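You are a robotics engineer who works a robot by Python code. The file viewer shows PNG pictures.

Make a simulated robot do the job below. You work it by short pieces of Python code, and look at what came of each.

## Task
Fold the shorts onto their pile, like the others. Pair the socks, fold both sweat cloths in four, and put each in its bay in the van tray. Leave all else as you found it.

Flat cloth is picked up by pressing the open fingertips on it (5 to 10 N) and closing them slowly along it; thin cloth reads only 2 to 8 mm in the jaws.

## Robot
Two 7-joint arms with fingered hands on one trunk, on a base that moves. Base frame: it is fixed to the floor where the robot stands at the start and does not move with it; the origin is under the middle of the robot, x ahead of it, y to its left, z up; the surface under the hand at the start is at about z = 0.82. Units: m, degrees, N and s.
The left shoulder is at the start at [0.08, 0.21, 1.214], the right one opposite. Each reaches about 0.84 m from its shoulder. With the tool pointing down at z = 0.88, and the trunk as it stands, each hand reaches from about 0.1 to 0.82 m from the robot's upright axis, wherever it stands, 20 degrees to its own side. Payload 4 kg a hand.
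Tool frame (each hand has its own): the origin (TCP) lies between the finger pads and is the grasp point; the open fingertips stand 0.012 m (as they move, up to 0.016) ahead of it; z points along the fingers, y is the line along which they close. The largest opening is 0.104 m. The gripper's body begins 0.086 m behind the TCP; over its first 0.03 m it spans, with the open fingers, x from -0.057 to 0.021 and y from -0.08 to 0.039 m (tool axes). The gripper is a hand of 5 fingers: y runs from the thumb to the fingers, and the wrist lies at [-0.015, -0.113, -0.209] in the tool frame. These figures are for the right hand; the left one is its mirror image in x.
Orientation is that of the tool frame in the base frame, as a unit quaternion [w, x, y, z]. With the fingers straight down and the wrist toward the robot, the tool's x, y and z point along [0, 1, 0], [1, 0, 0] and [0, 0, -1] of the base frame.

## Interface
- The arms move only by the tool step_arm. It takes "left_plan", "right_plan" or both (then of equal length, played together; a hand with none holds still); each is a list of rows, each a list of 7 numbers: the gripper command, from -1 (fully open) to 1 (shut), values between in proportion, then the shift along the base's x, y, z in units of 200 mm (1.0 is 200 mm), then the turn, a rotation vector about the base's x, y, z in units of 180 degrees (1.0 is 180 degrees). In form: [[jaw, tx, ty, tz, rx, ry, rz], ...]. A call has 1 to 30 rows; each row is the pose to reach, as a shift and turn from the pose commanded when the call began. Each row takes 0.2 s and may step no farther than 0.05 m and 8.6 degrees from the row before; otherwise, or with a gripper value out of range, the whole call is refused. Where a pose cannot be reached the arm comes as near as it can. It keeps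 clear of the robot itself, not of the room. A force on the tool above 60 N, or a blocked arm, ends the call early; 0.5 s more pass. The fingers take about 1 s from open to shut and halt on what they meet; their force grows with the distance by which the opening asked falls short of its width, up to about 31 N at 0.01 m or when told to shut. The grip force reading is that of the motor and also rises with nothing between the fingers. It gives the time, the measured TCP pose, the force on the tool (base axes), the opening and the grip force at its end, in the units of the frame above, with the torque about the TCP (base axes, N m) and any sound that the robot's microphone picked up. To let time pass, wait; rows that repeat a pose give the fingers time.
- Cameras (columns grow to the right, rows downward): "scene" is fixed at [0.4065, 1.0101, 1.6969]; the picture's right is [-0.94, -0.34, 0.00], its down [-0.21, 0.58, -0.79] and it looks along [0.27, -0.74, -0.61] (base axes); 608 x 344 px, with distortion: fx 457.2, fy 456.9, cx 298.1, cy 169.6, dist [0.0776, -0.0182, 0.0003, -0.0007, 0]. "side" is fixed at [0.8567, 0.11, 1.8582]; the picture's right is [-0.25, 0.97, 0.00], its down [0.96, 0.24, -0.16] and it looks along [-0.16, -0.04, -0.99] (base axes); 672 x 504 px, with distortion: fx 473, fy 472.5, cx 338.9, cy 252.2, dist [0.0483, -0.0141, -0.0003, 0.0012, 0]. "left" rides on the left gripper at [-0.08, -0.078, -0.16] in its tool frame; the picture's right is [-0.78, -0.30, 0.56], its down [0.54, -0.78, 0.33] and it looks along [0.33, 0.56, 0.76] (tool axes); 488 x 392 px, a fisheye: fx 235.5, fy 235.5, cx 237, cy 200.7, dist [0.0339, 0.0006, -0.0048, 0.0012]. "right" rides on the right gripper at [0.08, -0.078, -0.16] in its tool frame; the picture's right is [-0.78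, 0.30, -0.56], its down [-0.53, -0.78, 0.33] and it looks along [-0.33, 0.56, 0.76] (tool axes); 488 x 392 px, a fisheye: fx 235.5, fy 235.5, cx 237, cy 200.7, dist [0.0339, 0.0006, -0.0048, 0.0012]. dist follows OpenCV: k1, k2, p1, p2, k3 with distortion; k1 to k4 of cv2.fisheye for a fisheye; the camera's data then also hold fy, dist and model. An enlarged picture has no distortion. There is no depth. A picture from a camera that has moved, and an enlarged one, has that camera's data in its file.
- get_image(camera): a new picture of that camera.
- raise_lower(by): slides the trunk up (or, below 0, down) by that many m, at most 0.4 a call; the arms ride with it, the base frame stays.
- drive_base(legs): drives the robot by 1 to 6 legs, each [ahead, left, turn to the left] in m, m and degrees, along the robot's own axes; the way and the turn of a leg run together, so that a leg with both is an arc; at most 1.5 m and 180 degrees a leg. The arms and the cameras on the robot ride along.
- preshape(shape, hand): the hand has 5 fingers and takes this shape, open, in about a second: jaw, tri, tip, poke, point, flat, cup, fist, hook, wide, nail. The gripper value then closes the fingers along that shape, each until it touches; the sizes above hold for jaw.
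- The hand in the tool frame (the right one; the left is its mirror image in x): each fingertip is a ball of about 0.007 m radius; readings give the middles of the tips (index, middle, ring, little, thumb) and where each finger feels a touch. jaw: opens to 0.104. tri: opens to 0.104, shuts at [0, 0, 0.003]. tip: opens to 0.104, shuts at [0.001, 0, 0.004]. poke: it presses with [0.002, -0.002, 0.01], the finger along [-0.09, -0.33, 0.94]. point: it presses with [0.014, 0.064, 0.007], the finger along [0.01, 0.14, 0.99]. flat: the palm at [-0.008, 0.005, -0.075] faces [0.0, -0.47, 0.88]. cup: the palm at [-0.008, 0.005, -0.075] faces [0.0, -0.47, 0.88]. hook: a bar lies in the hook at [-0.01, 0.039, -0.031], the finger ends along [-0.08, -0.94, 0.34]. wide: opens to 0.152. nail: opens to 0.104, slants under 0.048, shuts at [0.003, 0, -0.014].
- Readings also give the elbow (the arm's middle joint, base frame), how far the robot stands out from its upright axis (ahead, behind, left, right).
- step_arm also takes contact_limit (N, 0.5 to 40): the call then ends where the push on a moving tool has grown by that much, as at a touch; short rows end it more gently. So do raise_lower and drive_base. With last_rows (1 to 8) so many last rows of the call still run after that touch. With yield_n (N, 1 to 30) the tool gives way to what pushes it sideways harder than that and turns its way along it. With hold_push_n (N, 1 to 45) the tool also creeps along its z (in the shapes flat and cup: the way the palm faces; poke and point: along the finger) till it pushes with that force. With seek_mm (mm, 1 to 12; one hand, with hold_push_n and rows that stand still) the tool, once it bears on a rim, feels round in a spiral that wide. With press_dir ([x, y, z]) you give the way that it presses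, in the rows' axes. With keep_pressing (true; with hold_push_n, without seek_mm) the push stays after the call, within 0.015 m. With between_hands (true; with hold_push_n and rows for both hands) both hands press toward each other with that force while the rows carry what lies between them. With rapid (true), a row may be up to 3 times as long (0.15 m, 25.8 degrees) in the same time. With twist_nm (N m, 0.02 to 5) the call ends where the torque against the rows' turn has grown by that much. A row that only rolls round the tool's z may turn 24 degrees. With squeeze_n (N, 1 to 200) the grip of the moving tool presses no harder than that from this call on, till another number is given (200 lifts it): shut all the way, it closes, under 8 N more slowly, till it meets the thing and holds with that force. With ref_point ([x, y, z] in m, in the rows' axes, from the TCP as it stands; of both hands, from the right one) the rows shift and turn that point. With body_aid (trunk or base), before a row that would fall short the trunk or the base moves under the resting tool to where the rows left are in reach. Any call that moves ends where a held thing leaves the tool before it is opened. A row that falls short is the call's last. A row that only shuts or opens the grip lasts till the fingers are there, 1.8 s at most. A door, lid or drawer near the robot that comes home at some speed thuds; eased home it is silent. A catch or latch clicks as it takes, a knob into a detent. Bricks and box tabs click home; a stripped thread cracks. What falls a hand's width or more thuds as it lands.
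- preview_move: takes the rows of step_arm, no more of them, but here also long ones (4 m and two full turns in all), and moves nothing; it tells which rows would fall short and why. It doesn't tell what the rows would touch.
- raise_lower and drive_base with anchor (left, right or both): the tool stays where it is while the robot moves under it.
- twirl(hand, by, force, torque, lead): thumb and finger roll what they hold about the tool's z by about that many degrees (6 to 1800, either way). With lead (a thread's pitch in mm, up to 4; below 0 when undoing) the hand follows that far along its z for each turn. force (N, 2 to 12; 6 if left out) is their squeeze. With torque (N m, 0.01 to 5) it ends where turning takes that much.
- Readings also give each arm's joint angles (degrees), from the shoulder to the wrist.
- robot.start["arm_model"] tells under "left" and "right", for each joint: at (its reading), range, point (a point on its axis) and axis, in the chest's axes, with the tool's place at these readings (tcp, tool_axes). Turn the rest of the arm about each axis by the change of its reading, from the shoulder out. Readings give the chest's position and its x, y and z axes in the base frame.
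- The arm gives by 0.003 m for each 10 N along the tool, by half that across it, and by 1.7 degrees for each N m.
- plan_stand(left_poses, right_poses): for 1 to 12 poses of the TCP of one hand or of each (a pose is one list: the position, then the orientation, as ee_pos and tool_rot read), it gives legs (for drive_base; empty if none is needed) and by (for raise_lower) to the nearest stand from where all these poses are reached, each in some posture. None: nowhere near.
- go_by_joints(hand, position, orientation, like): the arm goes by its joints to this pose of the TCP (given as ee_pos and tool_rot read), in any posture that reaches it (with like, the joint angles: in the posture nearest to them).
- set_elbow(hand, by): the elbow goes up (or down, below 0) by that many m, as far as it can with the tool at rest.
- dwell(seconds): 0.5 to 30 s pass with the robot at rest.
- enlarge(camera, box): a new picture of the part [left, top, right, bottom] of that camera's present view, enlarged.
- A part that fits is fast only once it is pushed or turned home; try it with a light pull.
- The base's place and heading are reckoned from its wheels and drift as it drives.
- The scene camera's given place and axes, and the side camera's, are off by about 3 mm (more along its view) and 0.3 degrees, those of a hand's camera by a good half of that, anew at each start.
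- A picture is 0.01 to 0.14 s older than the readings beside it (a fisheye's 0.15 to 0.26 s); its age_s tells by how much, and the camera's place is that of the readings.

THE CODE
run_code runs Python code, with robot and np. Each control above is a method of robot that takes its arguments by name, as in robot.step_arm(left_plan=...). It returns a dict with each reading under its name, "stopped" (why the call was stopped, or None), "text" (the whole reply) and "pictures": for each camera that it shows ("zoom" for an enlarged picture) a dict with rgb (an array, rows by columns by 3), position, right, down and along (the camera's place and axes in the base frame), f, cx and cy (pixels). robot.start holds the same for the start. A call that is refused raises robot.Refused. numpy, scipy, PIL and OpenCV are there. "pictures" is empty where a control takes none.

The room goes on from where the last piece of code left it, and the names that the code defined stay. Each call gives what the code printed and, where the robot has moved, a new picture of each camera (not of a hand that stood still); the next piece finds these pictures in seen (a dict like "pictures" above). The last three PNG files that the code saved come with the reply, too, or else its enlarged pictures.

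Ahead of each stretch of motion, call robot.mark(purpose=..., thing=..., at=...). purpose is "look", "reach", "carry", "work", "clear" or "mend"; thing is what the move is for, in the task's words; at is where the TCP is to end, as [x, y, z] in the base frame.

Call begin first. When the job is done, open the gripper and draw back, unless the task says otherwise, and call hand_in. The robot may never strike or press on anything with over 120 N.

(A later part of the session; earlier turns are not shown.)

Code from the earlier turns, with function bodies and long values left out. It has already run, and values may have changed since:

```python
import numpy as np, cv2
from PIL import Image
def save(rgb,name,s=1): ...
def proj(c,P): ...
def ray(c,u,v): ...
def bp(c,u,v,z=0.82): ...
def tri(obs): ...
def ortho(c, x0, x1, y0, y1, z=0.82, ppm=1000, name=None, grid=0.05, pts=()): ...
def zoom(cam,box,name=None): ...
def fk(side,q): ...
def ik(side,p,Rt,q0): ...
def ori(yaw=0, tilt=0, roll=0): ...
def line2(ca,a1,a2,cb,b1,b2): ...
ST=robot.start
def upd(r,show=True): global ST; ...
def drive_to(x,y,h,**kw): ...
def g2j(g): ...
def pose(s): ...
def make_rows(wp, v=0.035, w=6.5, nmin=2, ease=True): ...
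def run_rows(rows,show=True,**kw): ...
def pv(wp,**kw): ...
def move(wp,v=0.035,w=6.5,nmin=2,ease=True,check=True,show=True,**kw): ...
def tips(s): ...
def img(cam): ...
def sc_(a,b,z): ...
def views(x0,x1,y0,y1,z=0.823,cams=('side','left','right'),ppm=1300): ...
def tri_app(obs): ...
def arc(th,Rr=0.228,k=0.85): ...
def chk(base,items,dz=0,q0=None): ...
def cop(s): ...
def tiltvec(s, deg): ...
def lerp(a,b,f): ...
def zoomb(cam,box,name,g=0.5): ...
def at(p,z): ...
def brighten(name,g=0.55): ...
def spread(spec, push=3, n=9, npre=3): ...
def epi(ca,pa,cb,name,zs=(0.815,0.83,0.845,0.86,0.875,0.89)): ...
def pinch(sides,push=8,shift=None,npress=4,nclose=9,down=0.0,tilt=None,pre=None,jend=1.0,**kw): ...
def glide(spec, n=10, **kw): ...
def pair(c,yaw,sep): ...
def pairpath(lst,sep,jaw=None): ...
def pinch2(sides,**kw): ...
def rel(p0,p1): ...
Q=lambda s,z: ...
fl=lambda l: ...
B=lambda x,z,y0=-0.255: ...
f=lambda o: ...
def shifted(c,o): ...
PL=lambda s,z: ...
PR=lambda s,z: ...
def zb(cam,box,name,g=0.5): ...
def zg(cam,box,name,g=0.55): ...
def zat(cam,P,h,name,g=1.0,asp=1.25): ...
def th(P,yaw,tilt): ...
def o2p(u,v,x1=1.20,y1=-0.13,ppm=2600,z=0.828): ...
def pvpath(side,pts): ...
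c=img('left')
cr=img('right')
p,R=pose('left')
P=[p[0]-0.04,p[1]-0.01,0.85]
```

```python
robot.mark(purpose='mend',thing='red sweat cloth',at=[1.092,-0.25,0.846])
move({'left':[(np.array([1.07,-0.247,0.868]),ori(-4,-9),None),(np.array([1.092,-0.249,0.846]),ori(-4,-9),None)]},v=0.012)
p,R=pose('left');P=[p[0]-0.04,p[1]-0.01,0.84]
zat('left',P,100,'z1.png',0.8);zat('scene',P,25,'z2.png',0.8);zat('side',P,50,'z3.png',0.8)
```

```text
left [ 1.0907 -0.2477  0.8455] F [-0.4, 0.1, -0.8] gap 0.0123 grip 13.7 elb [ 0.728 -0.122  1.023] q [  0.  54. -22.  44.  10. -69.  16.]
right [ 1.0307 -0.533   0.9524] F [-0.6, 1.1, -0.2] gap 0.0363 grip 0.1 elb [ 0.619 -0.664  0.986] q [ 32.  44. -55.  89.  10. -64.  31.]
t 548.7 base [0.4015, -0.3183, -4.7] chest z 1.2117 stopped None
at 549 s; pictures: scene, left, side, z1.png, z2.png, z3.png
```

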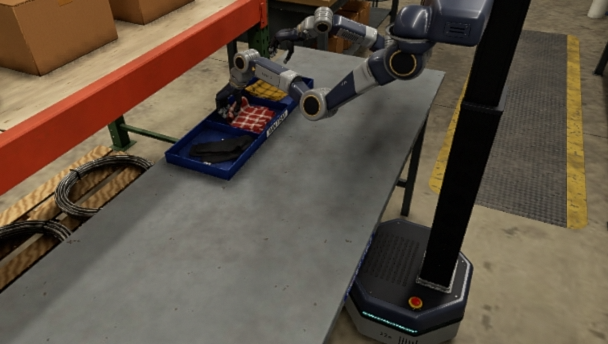

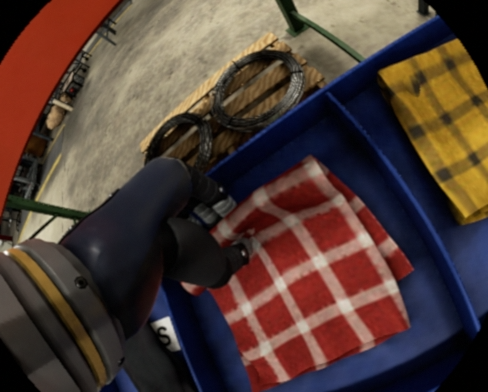

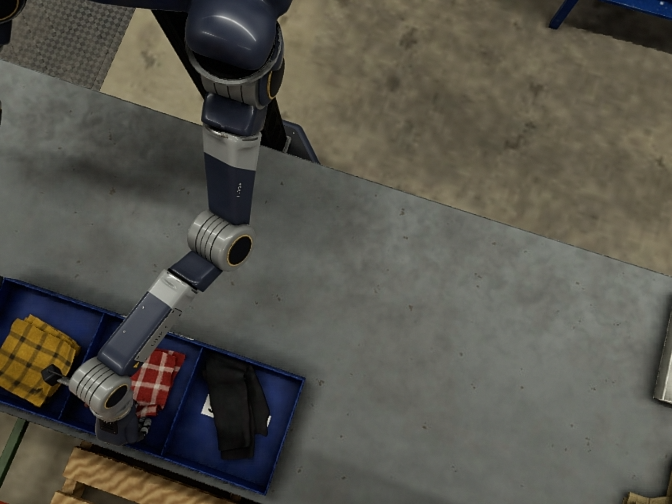

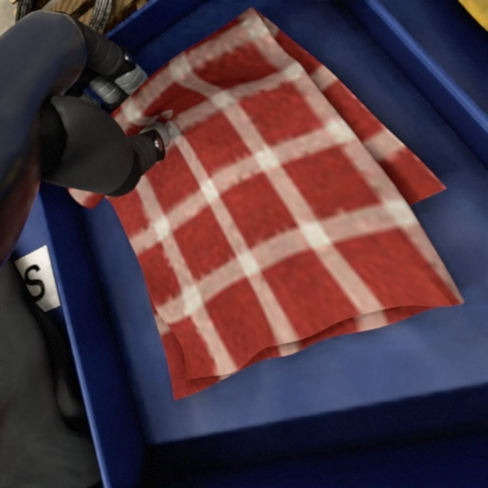

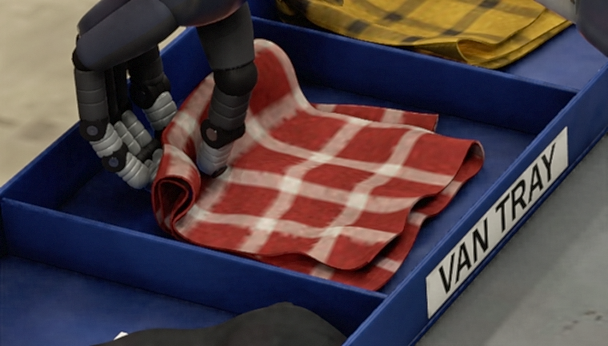

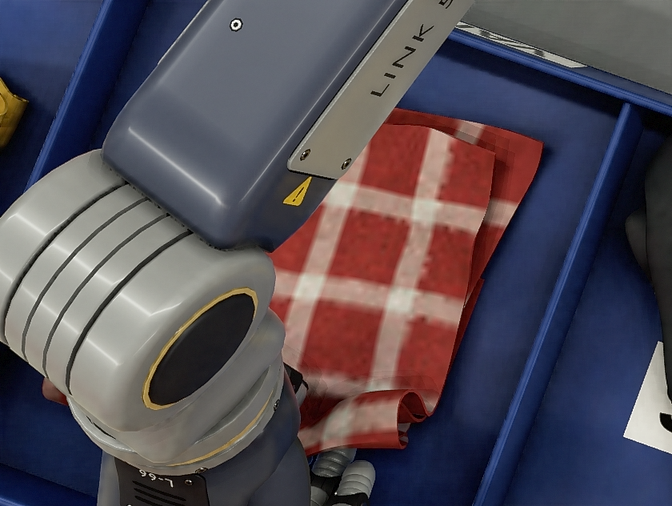

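```python
robot.mark(purpose='mend',thing='red sweat cloth',at=[1.095,-0.25,0.864])
move({'left':[(np.array([1.095,-0.249,0.85]),ori(-4,-7),float(g2j(0.012))),(np.array([1.094,-0.249,0.863]),ori(-4,2),float(g2j(0.04)))]},v=0.004,w=2.5)
print(tips('left'))
P=[1.06,-0.265,0.84]
a=zat('left',P,100,'z1.png',0.8);b=zat('scene',P,25,'z2.png',0.8);c=zat('right',[1.08,-0.3,0.85],50,'z3.png',0.8)
```

```text
left [ 1.0959 -0.2503  0.8627] F [0.3, -0.8, -0.5] gap 0.0389 grip 0.1 elb [ 0.706 -0.112  0.991] q [  2.  47. -23.  57.   4. -64.  20.]
right [ 1.0308 -0.5324  0.9519] F [0.7, 1.2, 0.0] gap 0.0363 grip 0.0 elb [ 0.619 -0.664  0.986] q [ 32.  44. -55.  89.  10. -64.  31.]
t 550.6 base [0.4015, -0.3183, -4.7] chest z 1.2116 stopped None
[[ 1.12287954 -0.2580639   0.85883135]
 [ 1.12362161 -0.24127847  0.85950871]
 [ 1.12426807 -0.22460034  0.86268394]
 [ 1.12742614 -0.209956    0.87594854]
 [ 1.067369   -0.24860089  0.85879039]]
at 551 s; pictures: scene, left, side, z1.png, z2.png, z3.png
```

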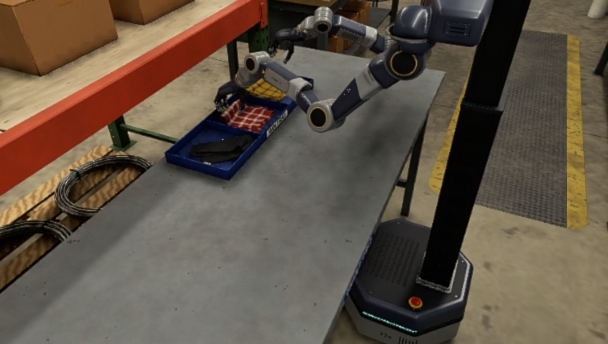

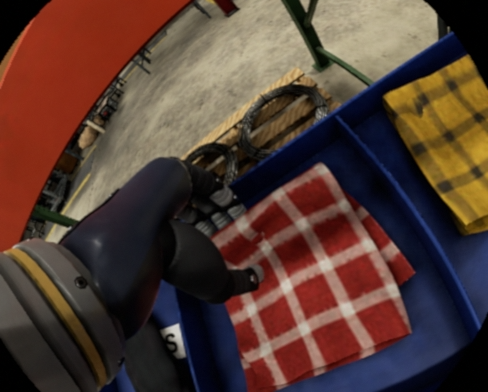

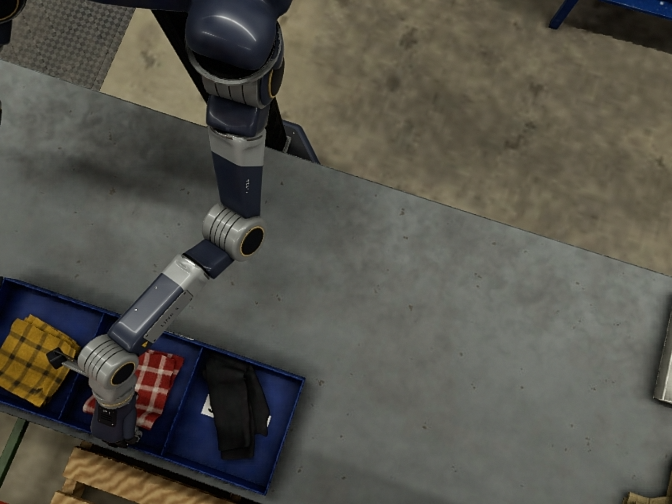

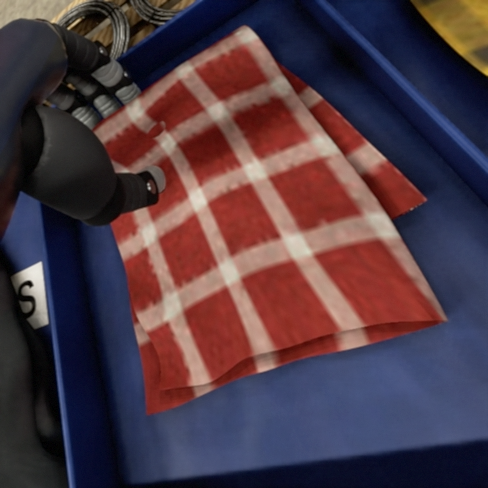

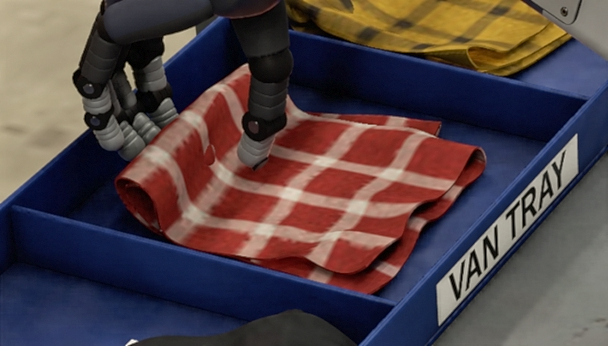

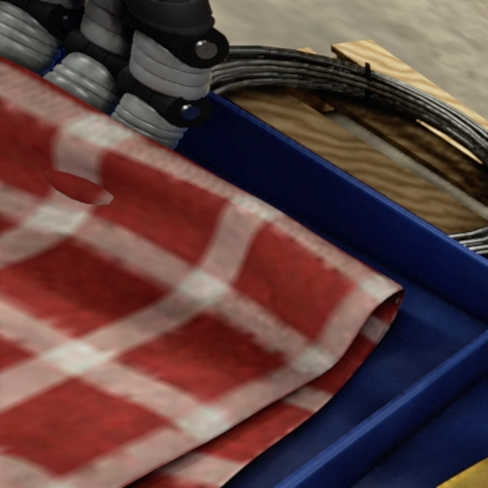

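```python
def thl(P,yaw,tilt):
    R=ori(yaw,tilt);t=np.array(ST['left_fingertips'])[4]
    return (np.array(P)-R@t,R,None)
robot.mark(purpose='mend',thing='red sweat cloth',at=[1.145,-0.28,0.853])
wp={'left':[thl([1.08,-0.26,0.861],-4,12),thl([1.105,-0.272,0.856],-4,20),thl([1.12,-0.278,0.846],-4,26),thl([1.122,-0.278,0.839],-4,26)]}
move(wp,v=0.009,w=4)
print(tips('left'))
P=[1.06,-0.265,0.84]
a=zat('left',P,110,'z1.png',0.8);b=zat('scene',P,25,'z2.png',0.8);c=zat('right',[1.06,-0.3,0.84],60,'z3.png',0.8)
```

```text
left [ 1.1456 -0.2806  0.8531] F [0.3, 0.2, 0.2] gap 0.0393 grip 0.1 elb [ 0.679 -0.12   0.97 ] q [ -1.  41. -24.  52. -18. -34.  38.]
right [ 1.0307 -0.5325  0.952 ] F [0.6, -0.1, -0.5] gap 0.0363 grip 0.0 elb [ 0.619 -0.664  0.986] q [ 32.  44. -55.  89.  10. -64.  31.]
t 552.8 base [0.4015, -0.3183, -4.7] chest z 1.2116 stopped None
[[ 1.17176485 -0.28841574  0.86067989]
 [ 1.17236542 -0.27161471  0.86103327]
 [ 1.17187236 -0.25483264  0.86363691]
 [ 1.16959621 -0.23971786  0.87654979]
 [ 1.12107398 -0.27912561  0.8379841 ]]
at 553 s; pictures: scene, left, side, z1.png, z2.png, z3.png
```

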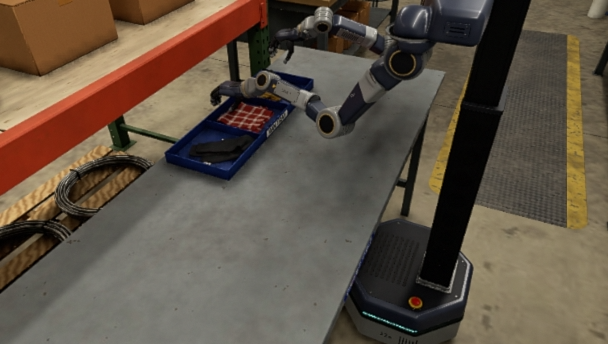

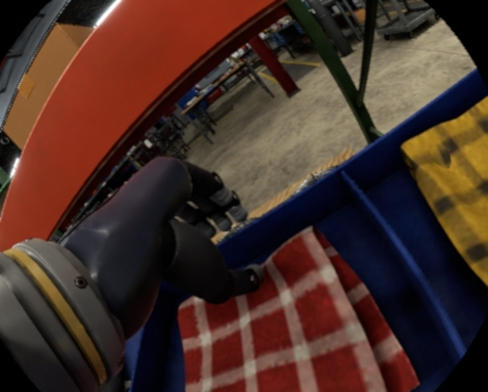

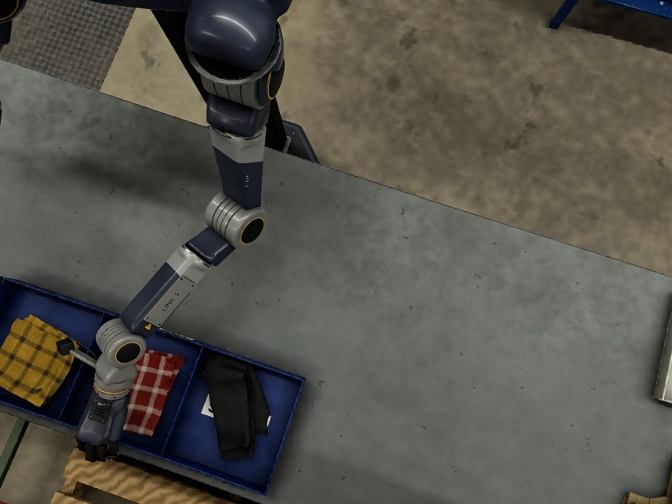

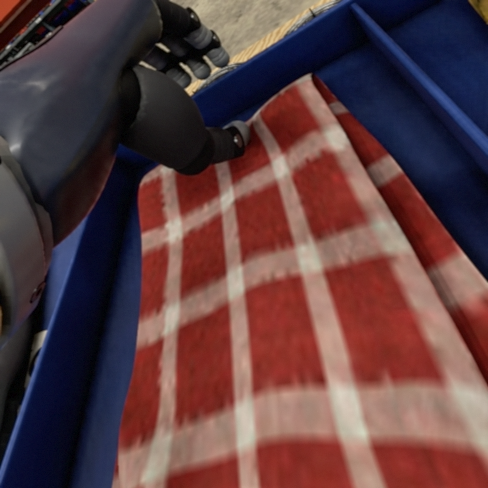

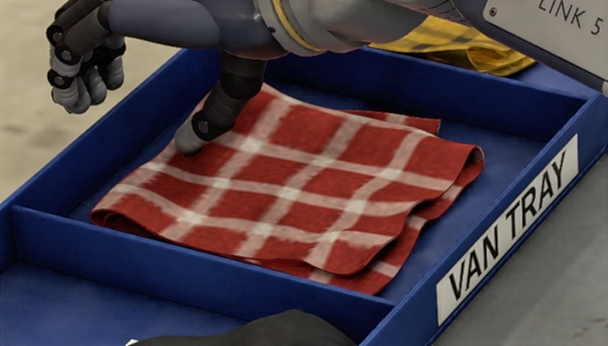

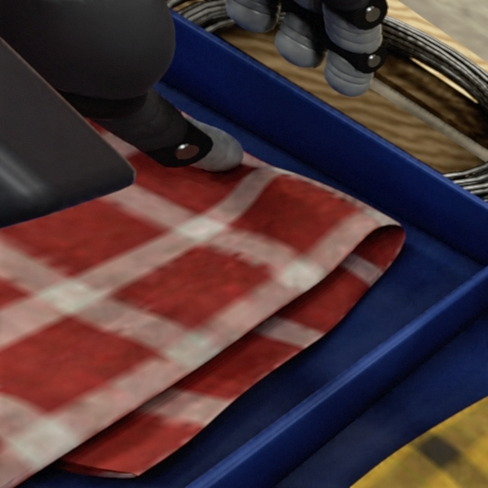

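```python
robot.mark(purpose='clear',thing='red sweat cloth',at=[0.96,-0.12,0.97])
move({'left':[(np.array([1.138,-0.277,0.885]),ori(-4,25),None),(np.array([0.96,-0.12,0.97]),ori(-6,16),float(g2j(0.06)))]},v=0.035)
cs=zoom('side',[80,330,200,440]);ortho(cs,0.94,1.20,-0.40,-0.13,z=0.83,name='o1.png',ppm=2400)
P=[1.05,-0.265,0.835]
a=zat('left',P,65,'z2.png',0.8);b=zat('scene',P,22,'z3.png',0.8)
```

```text
left [ 0.9588 -0.1169  0.9718] F [0.0, 0.3, 0.1] gap 0.0587 grip 0.1 elb [ 0.582 -0.071  0.927] q [ 27.  22. -20. 112.  12. -79.  -2.]
right [ 1.0306 -0.5321  0.9521] F [-0.3, -0.8, 0.1] gap 0.0363 grip 0.1 elb [ 0.617 -0.662  0.988] q [ 32.  44. -55.  89.  10. -64.  31.]
t 555.2 base [0.4015, -0.3183, -4.7] chest z 1.2103 stopped None
at 555 s; pictures: scene, left, side, o1.png, z2.png, z3.png
```

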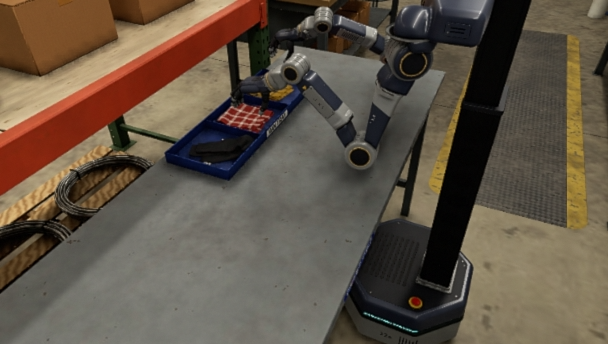

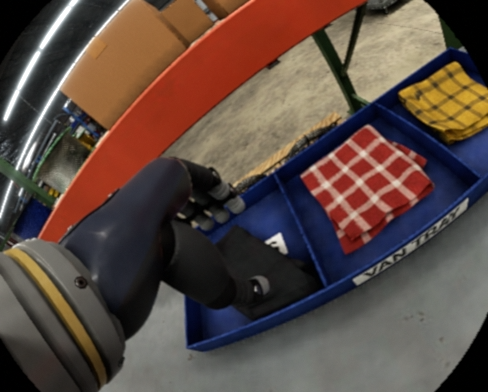

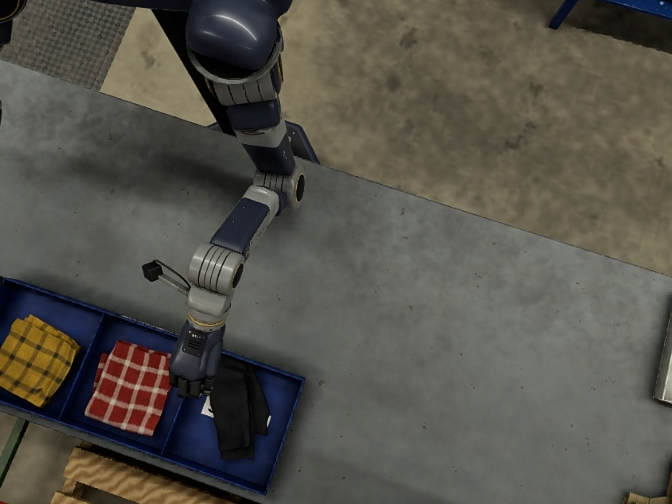

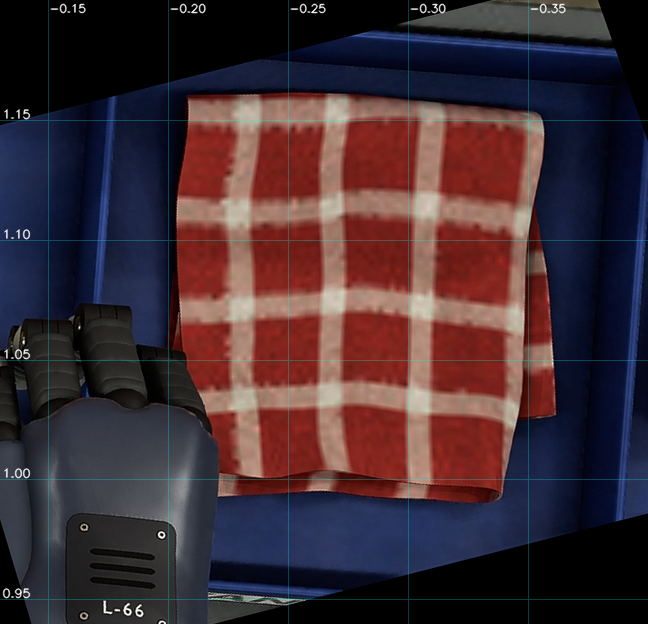

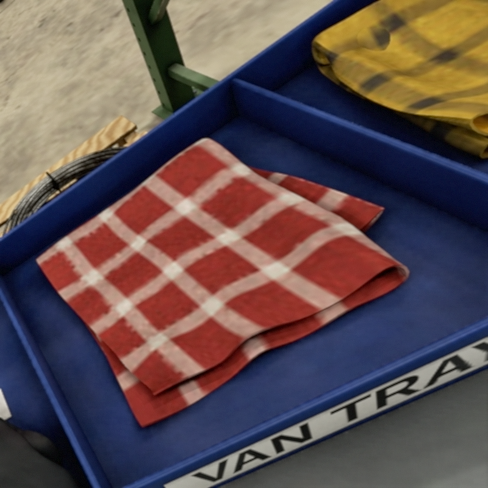

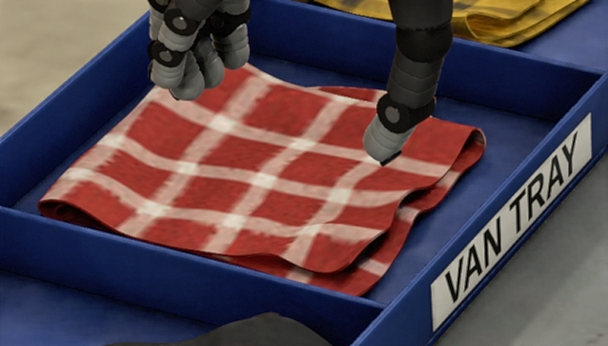

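```python
a=zat('scene',[1.06,-0.21,0.83],15,'z1.png',0.55,1.6);b=zat('left',[1.03,-0.22,0.83],30,'z2.png',0.55);c=zat('left',[0.99,-0.28,0.83],30,'z3.png',0.55)
```

```text
at 555 s; pictures: z1.png, z2.png, z3.png
```

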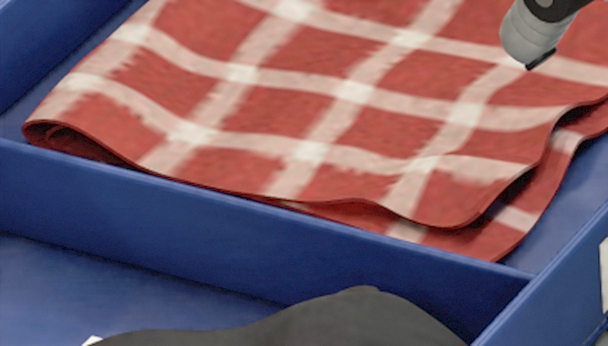

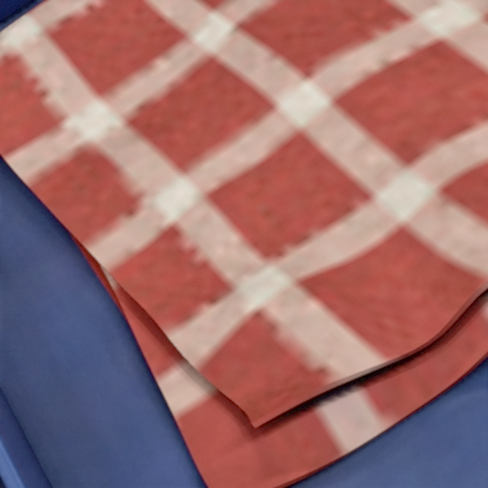

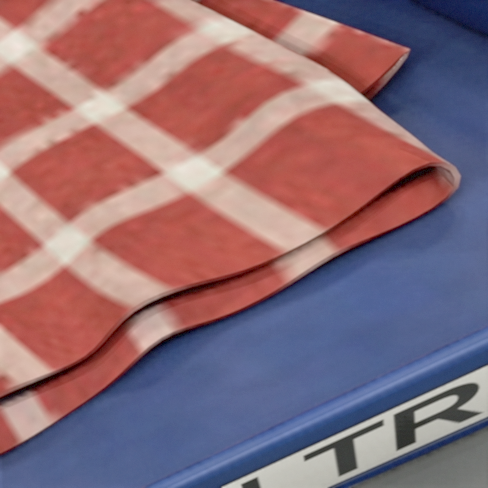

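```python
cs=zoom('side',[75,330,185,445]);cl=zoom('left',[290,110,450,270]);csn=zoom('scene',[205,90,290,145])
ortho(cs,0.96,1.18,-0.39,-0.17,z=0.825,name='o1.png',ppm=2800)
ortho(cl,0.945,1.165,-0.378,-0.158,z=0.825,name='o2.png',ppm=2800)
ortho(csn,0.96,1.18,-0.39,-0.17,z=0.825,name='o3.png',ppm=2800)
print(cl['position'],csn['position'],cs['position'])
```

```text
[ 0.8346 -0.1857  1.1027] [0.4065 1.0101 1.6969] [0.8567 0.1101 1.8582]
at 555 s; pictures: o1.png, o2.png, o3.png
```

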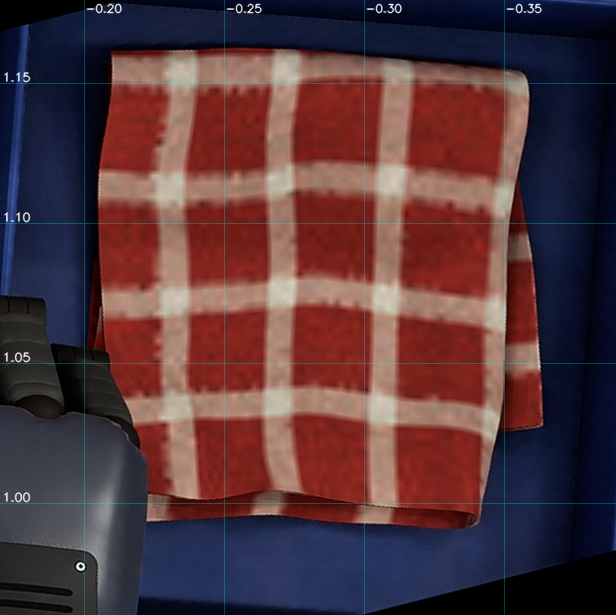

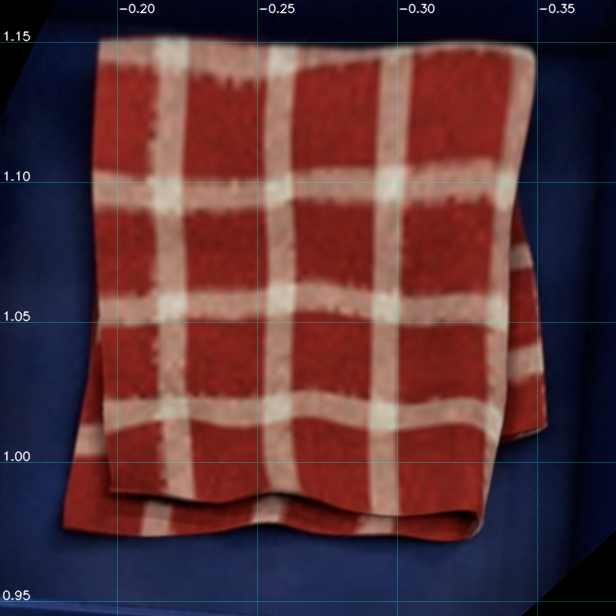

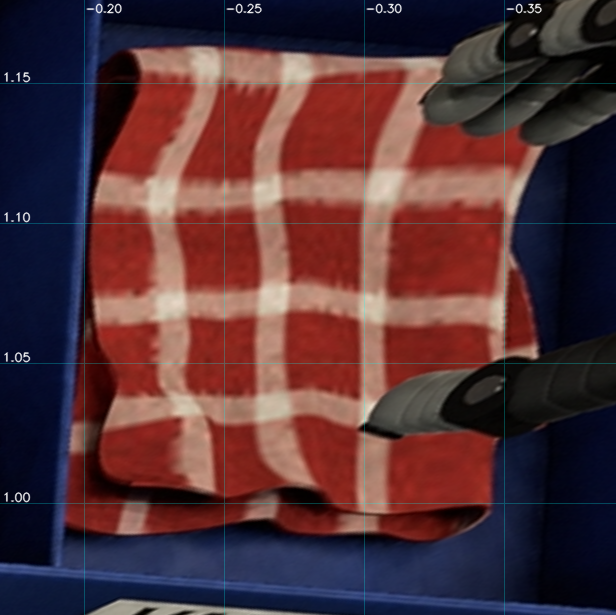

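```python
robot.mark(purpose='clear',thing='van tray',at=[0.66,-0.06,1.01])
move({'left':[(np.array([0.95,-0.08,1.01]),ori(-5,15),-1.0)],'right':[(np.array([0.93,-0.53,1.01]),ori(-5,15),-1.0)]},v=0.025,nmin=5,show=False)
upd(robot.drive_base(legs=[[-0.3,0.0,0.0]]))
cs=zoom('side',[0,270,320,504],'z1.png')
zg('side',[185,340,300,475],'z2.png',0.55)
zoom('scene',[155,55,330,195],'z3.png')
```

```text
left [ 0.6465 -0.0547  1.0084] F [0.2, -0.9, 0.3] gap 0.1028 grip 0.1 elb [ 0.305 -0.027  0.939] q [ 30.  29. -17. 113.  18. -88.  -4.]
right [ 0.627  -0.502   1.0072] F [0.1, 0.3, -0.1] gap 0.0971 grip 0.0 elb [ 0.292 -0.645  0.977] q [ 38.  41. -55. 113.  13. -86.  30.]
t 559.7 base [0.0996, -0.2932, -4.0] chest z 1.211 stopped None
at 560 s; pictures: scene, right, left, side, z1.png, z2.png, z3.png
```

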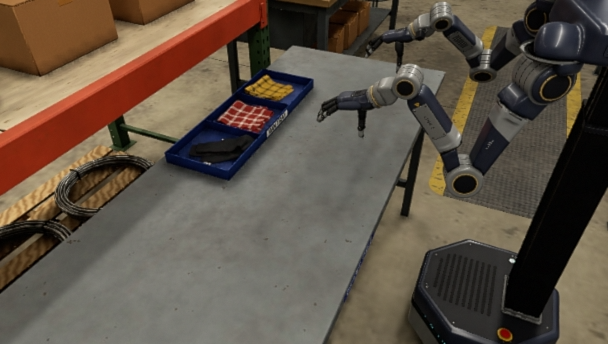

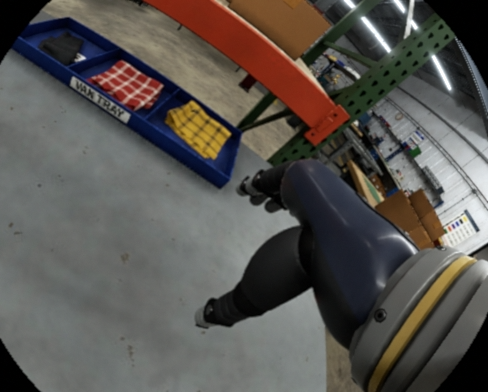

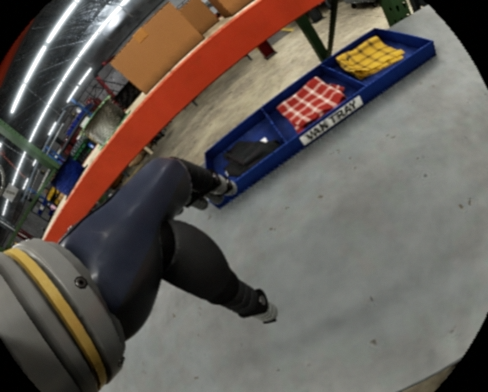

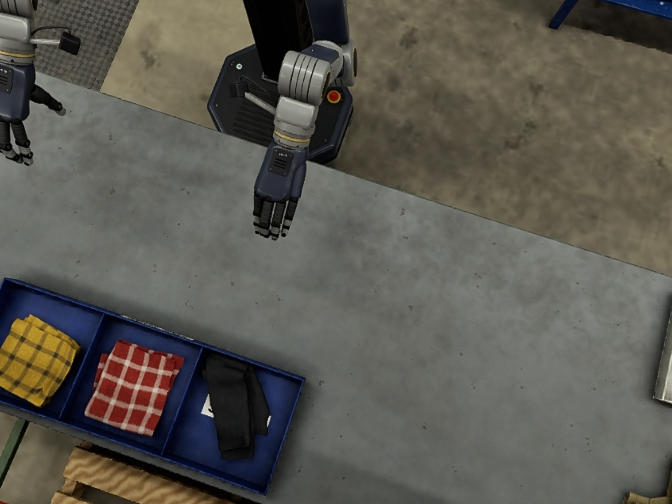

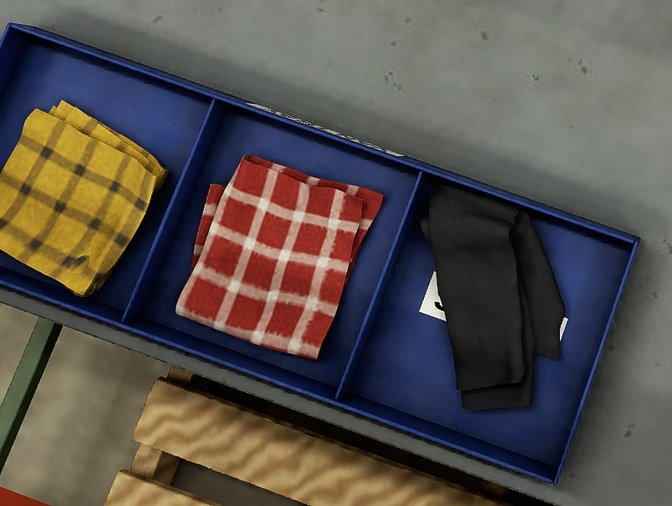

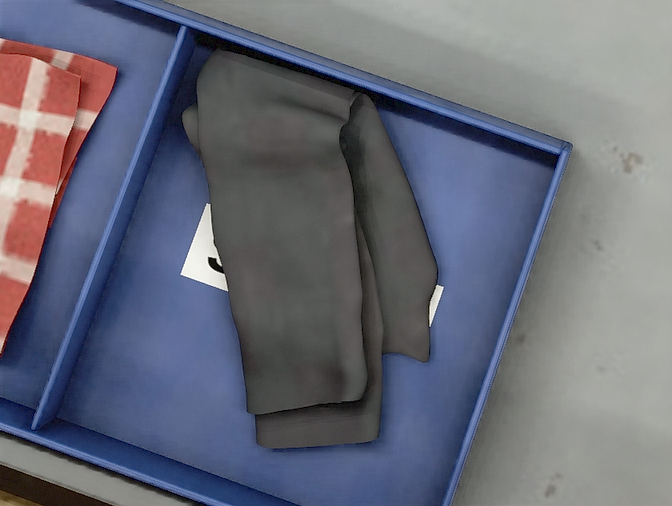

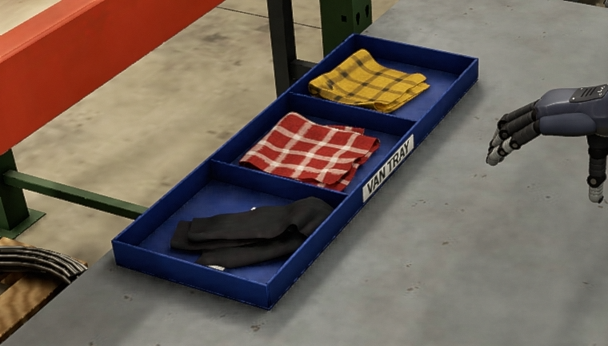

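```python
s0=robot.start['pictures']
a=np.concatenate([s0['side']['rgb'],img('side')['rgb']],1);Image.fromarray(a).save('z1.png')
a=np.concatenate([s0['scene']['rgb'],img('scene')['rgb']],1);Image.fromarray(a).save('z2.png')
zoom('side',[590,430,672,504],'z3.png')
```

```text
at 563 s; pictures: z1.png, z2.png, z3.png
```

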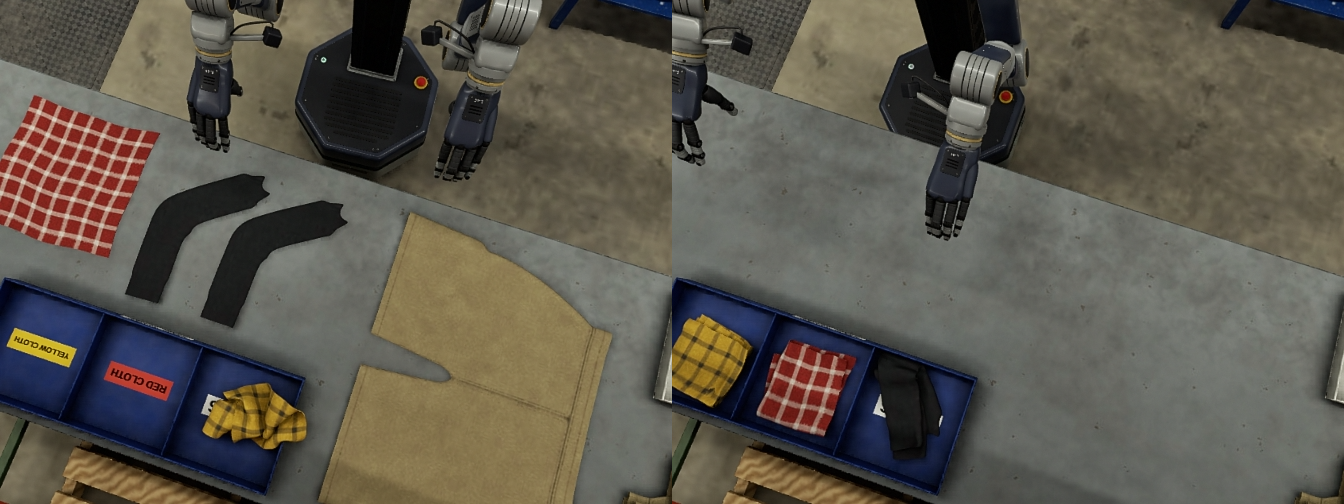

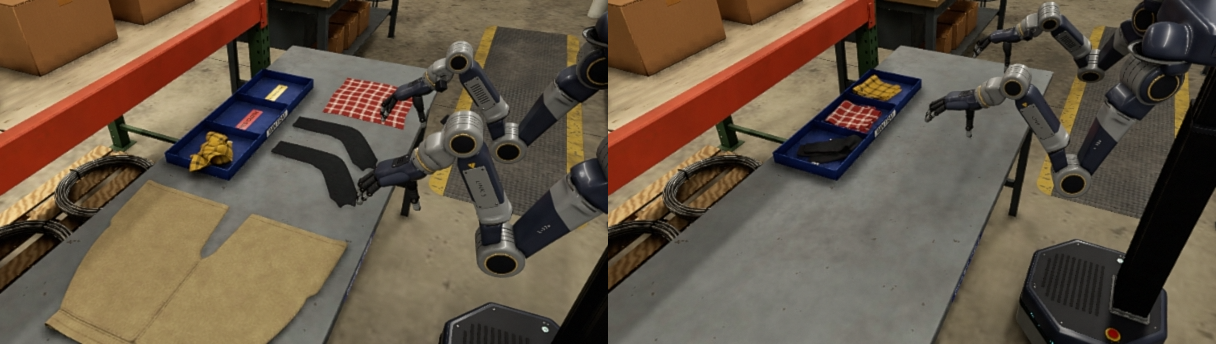

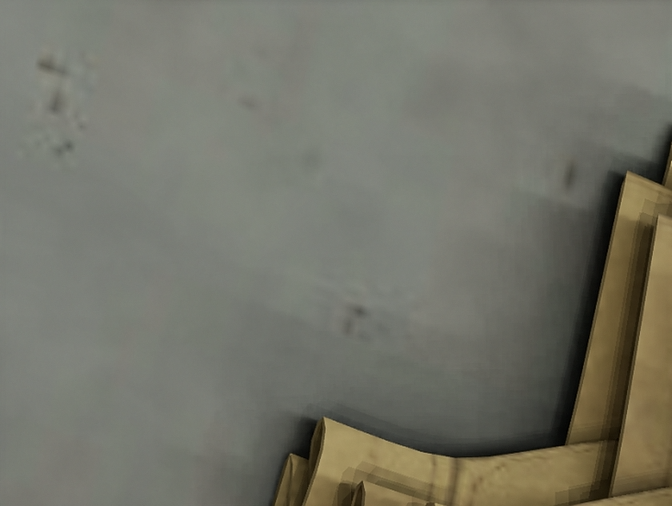

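Request:
hand_in()

```text
Handed in.
```

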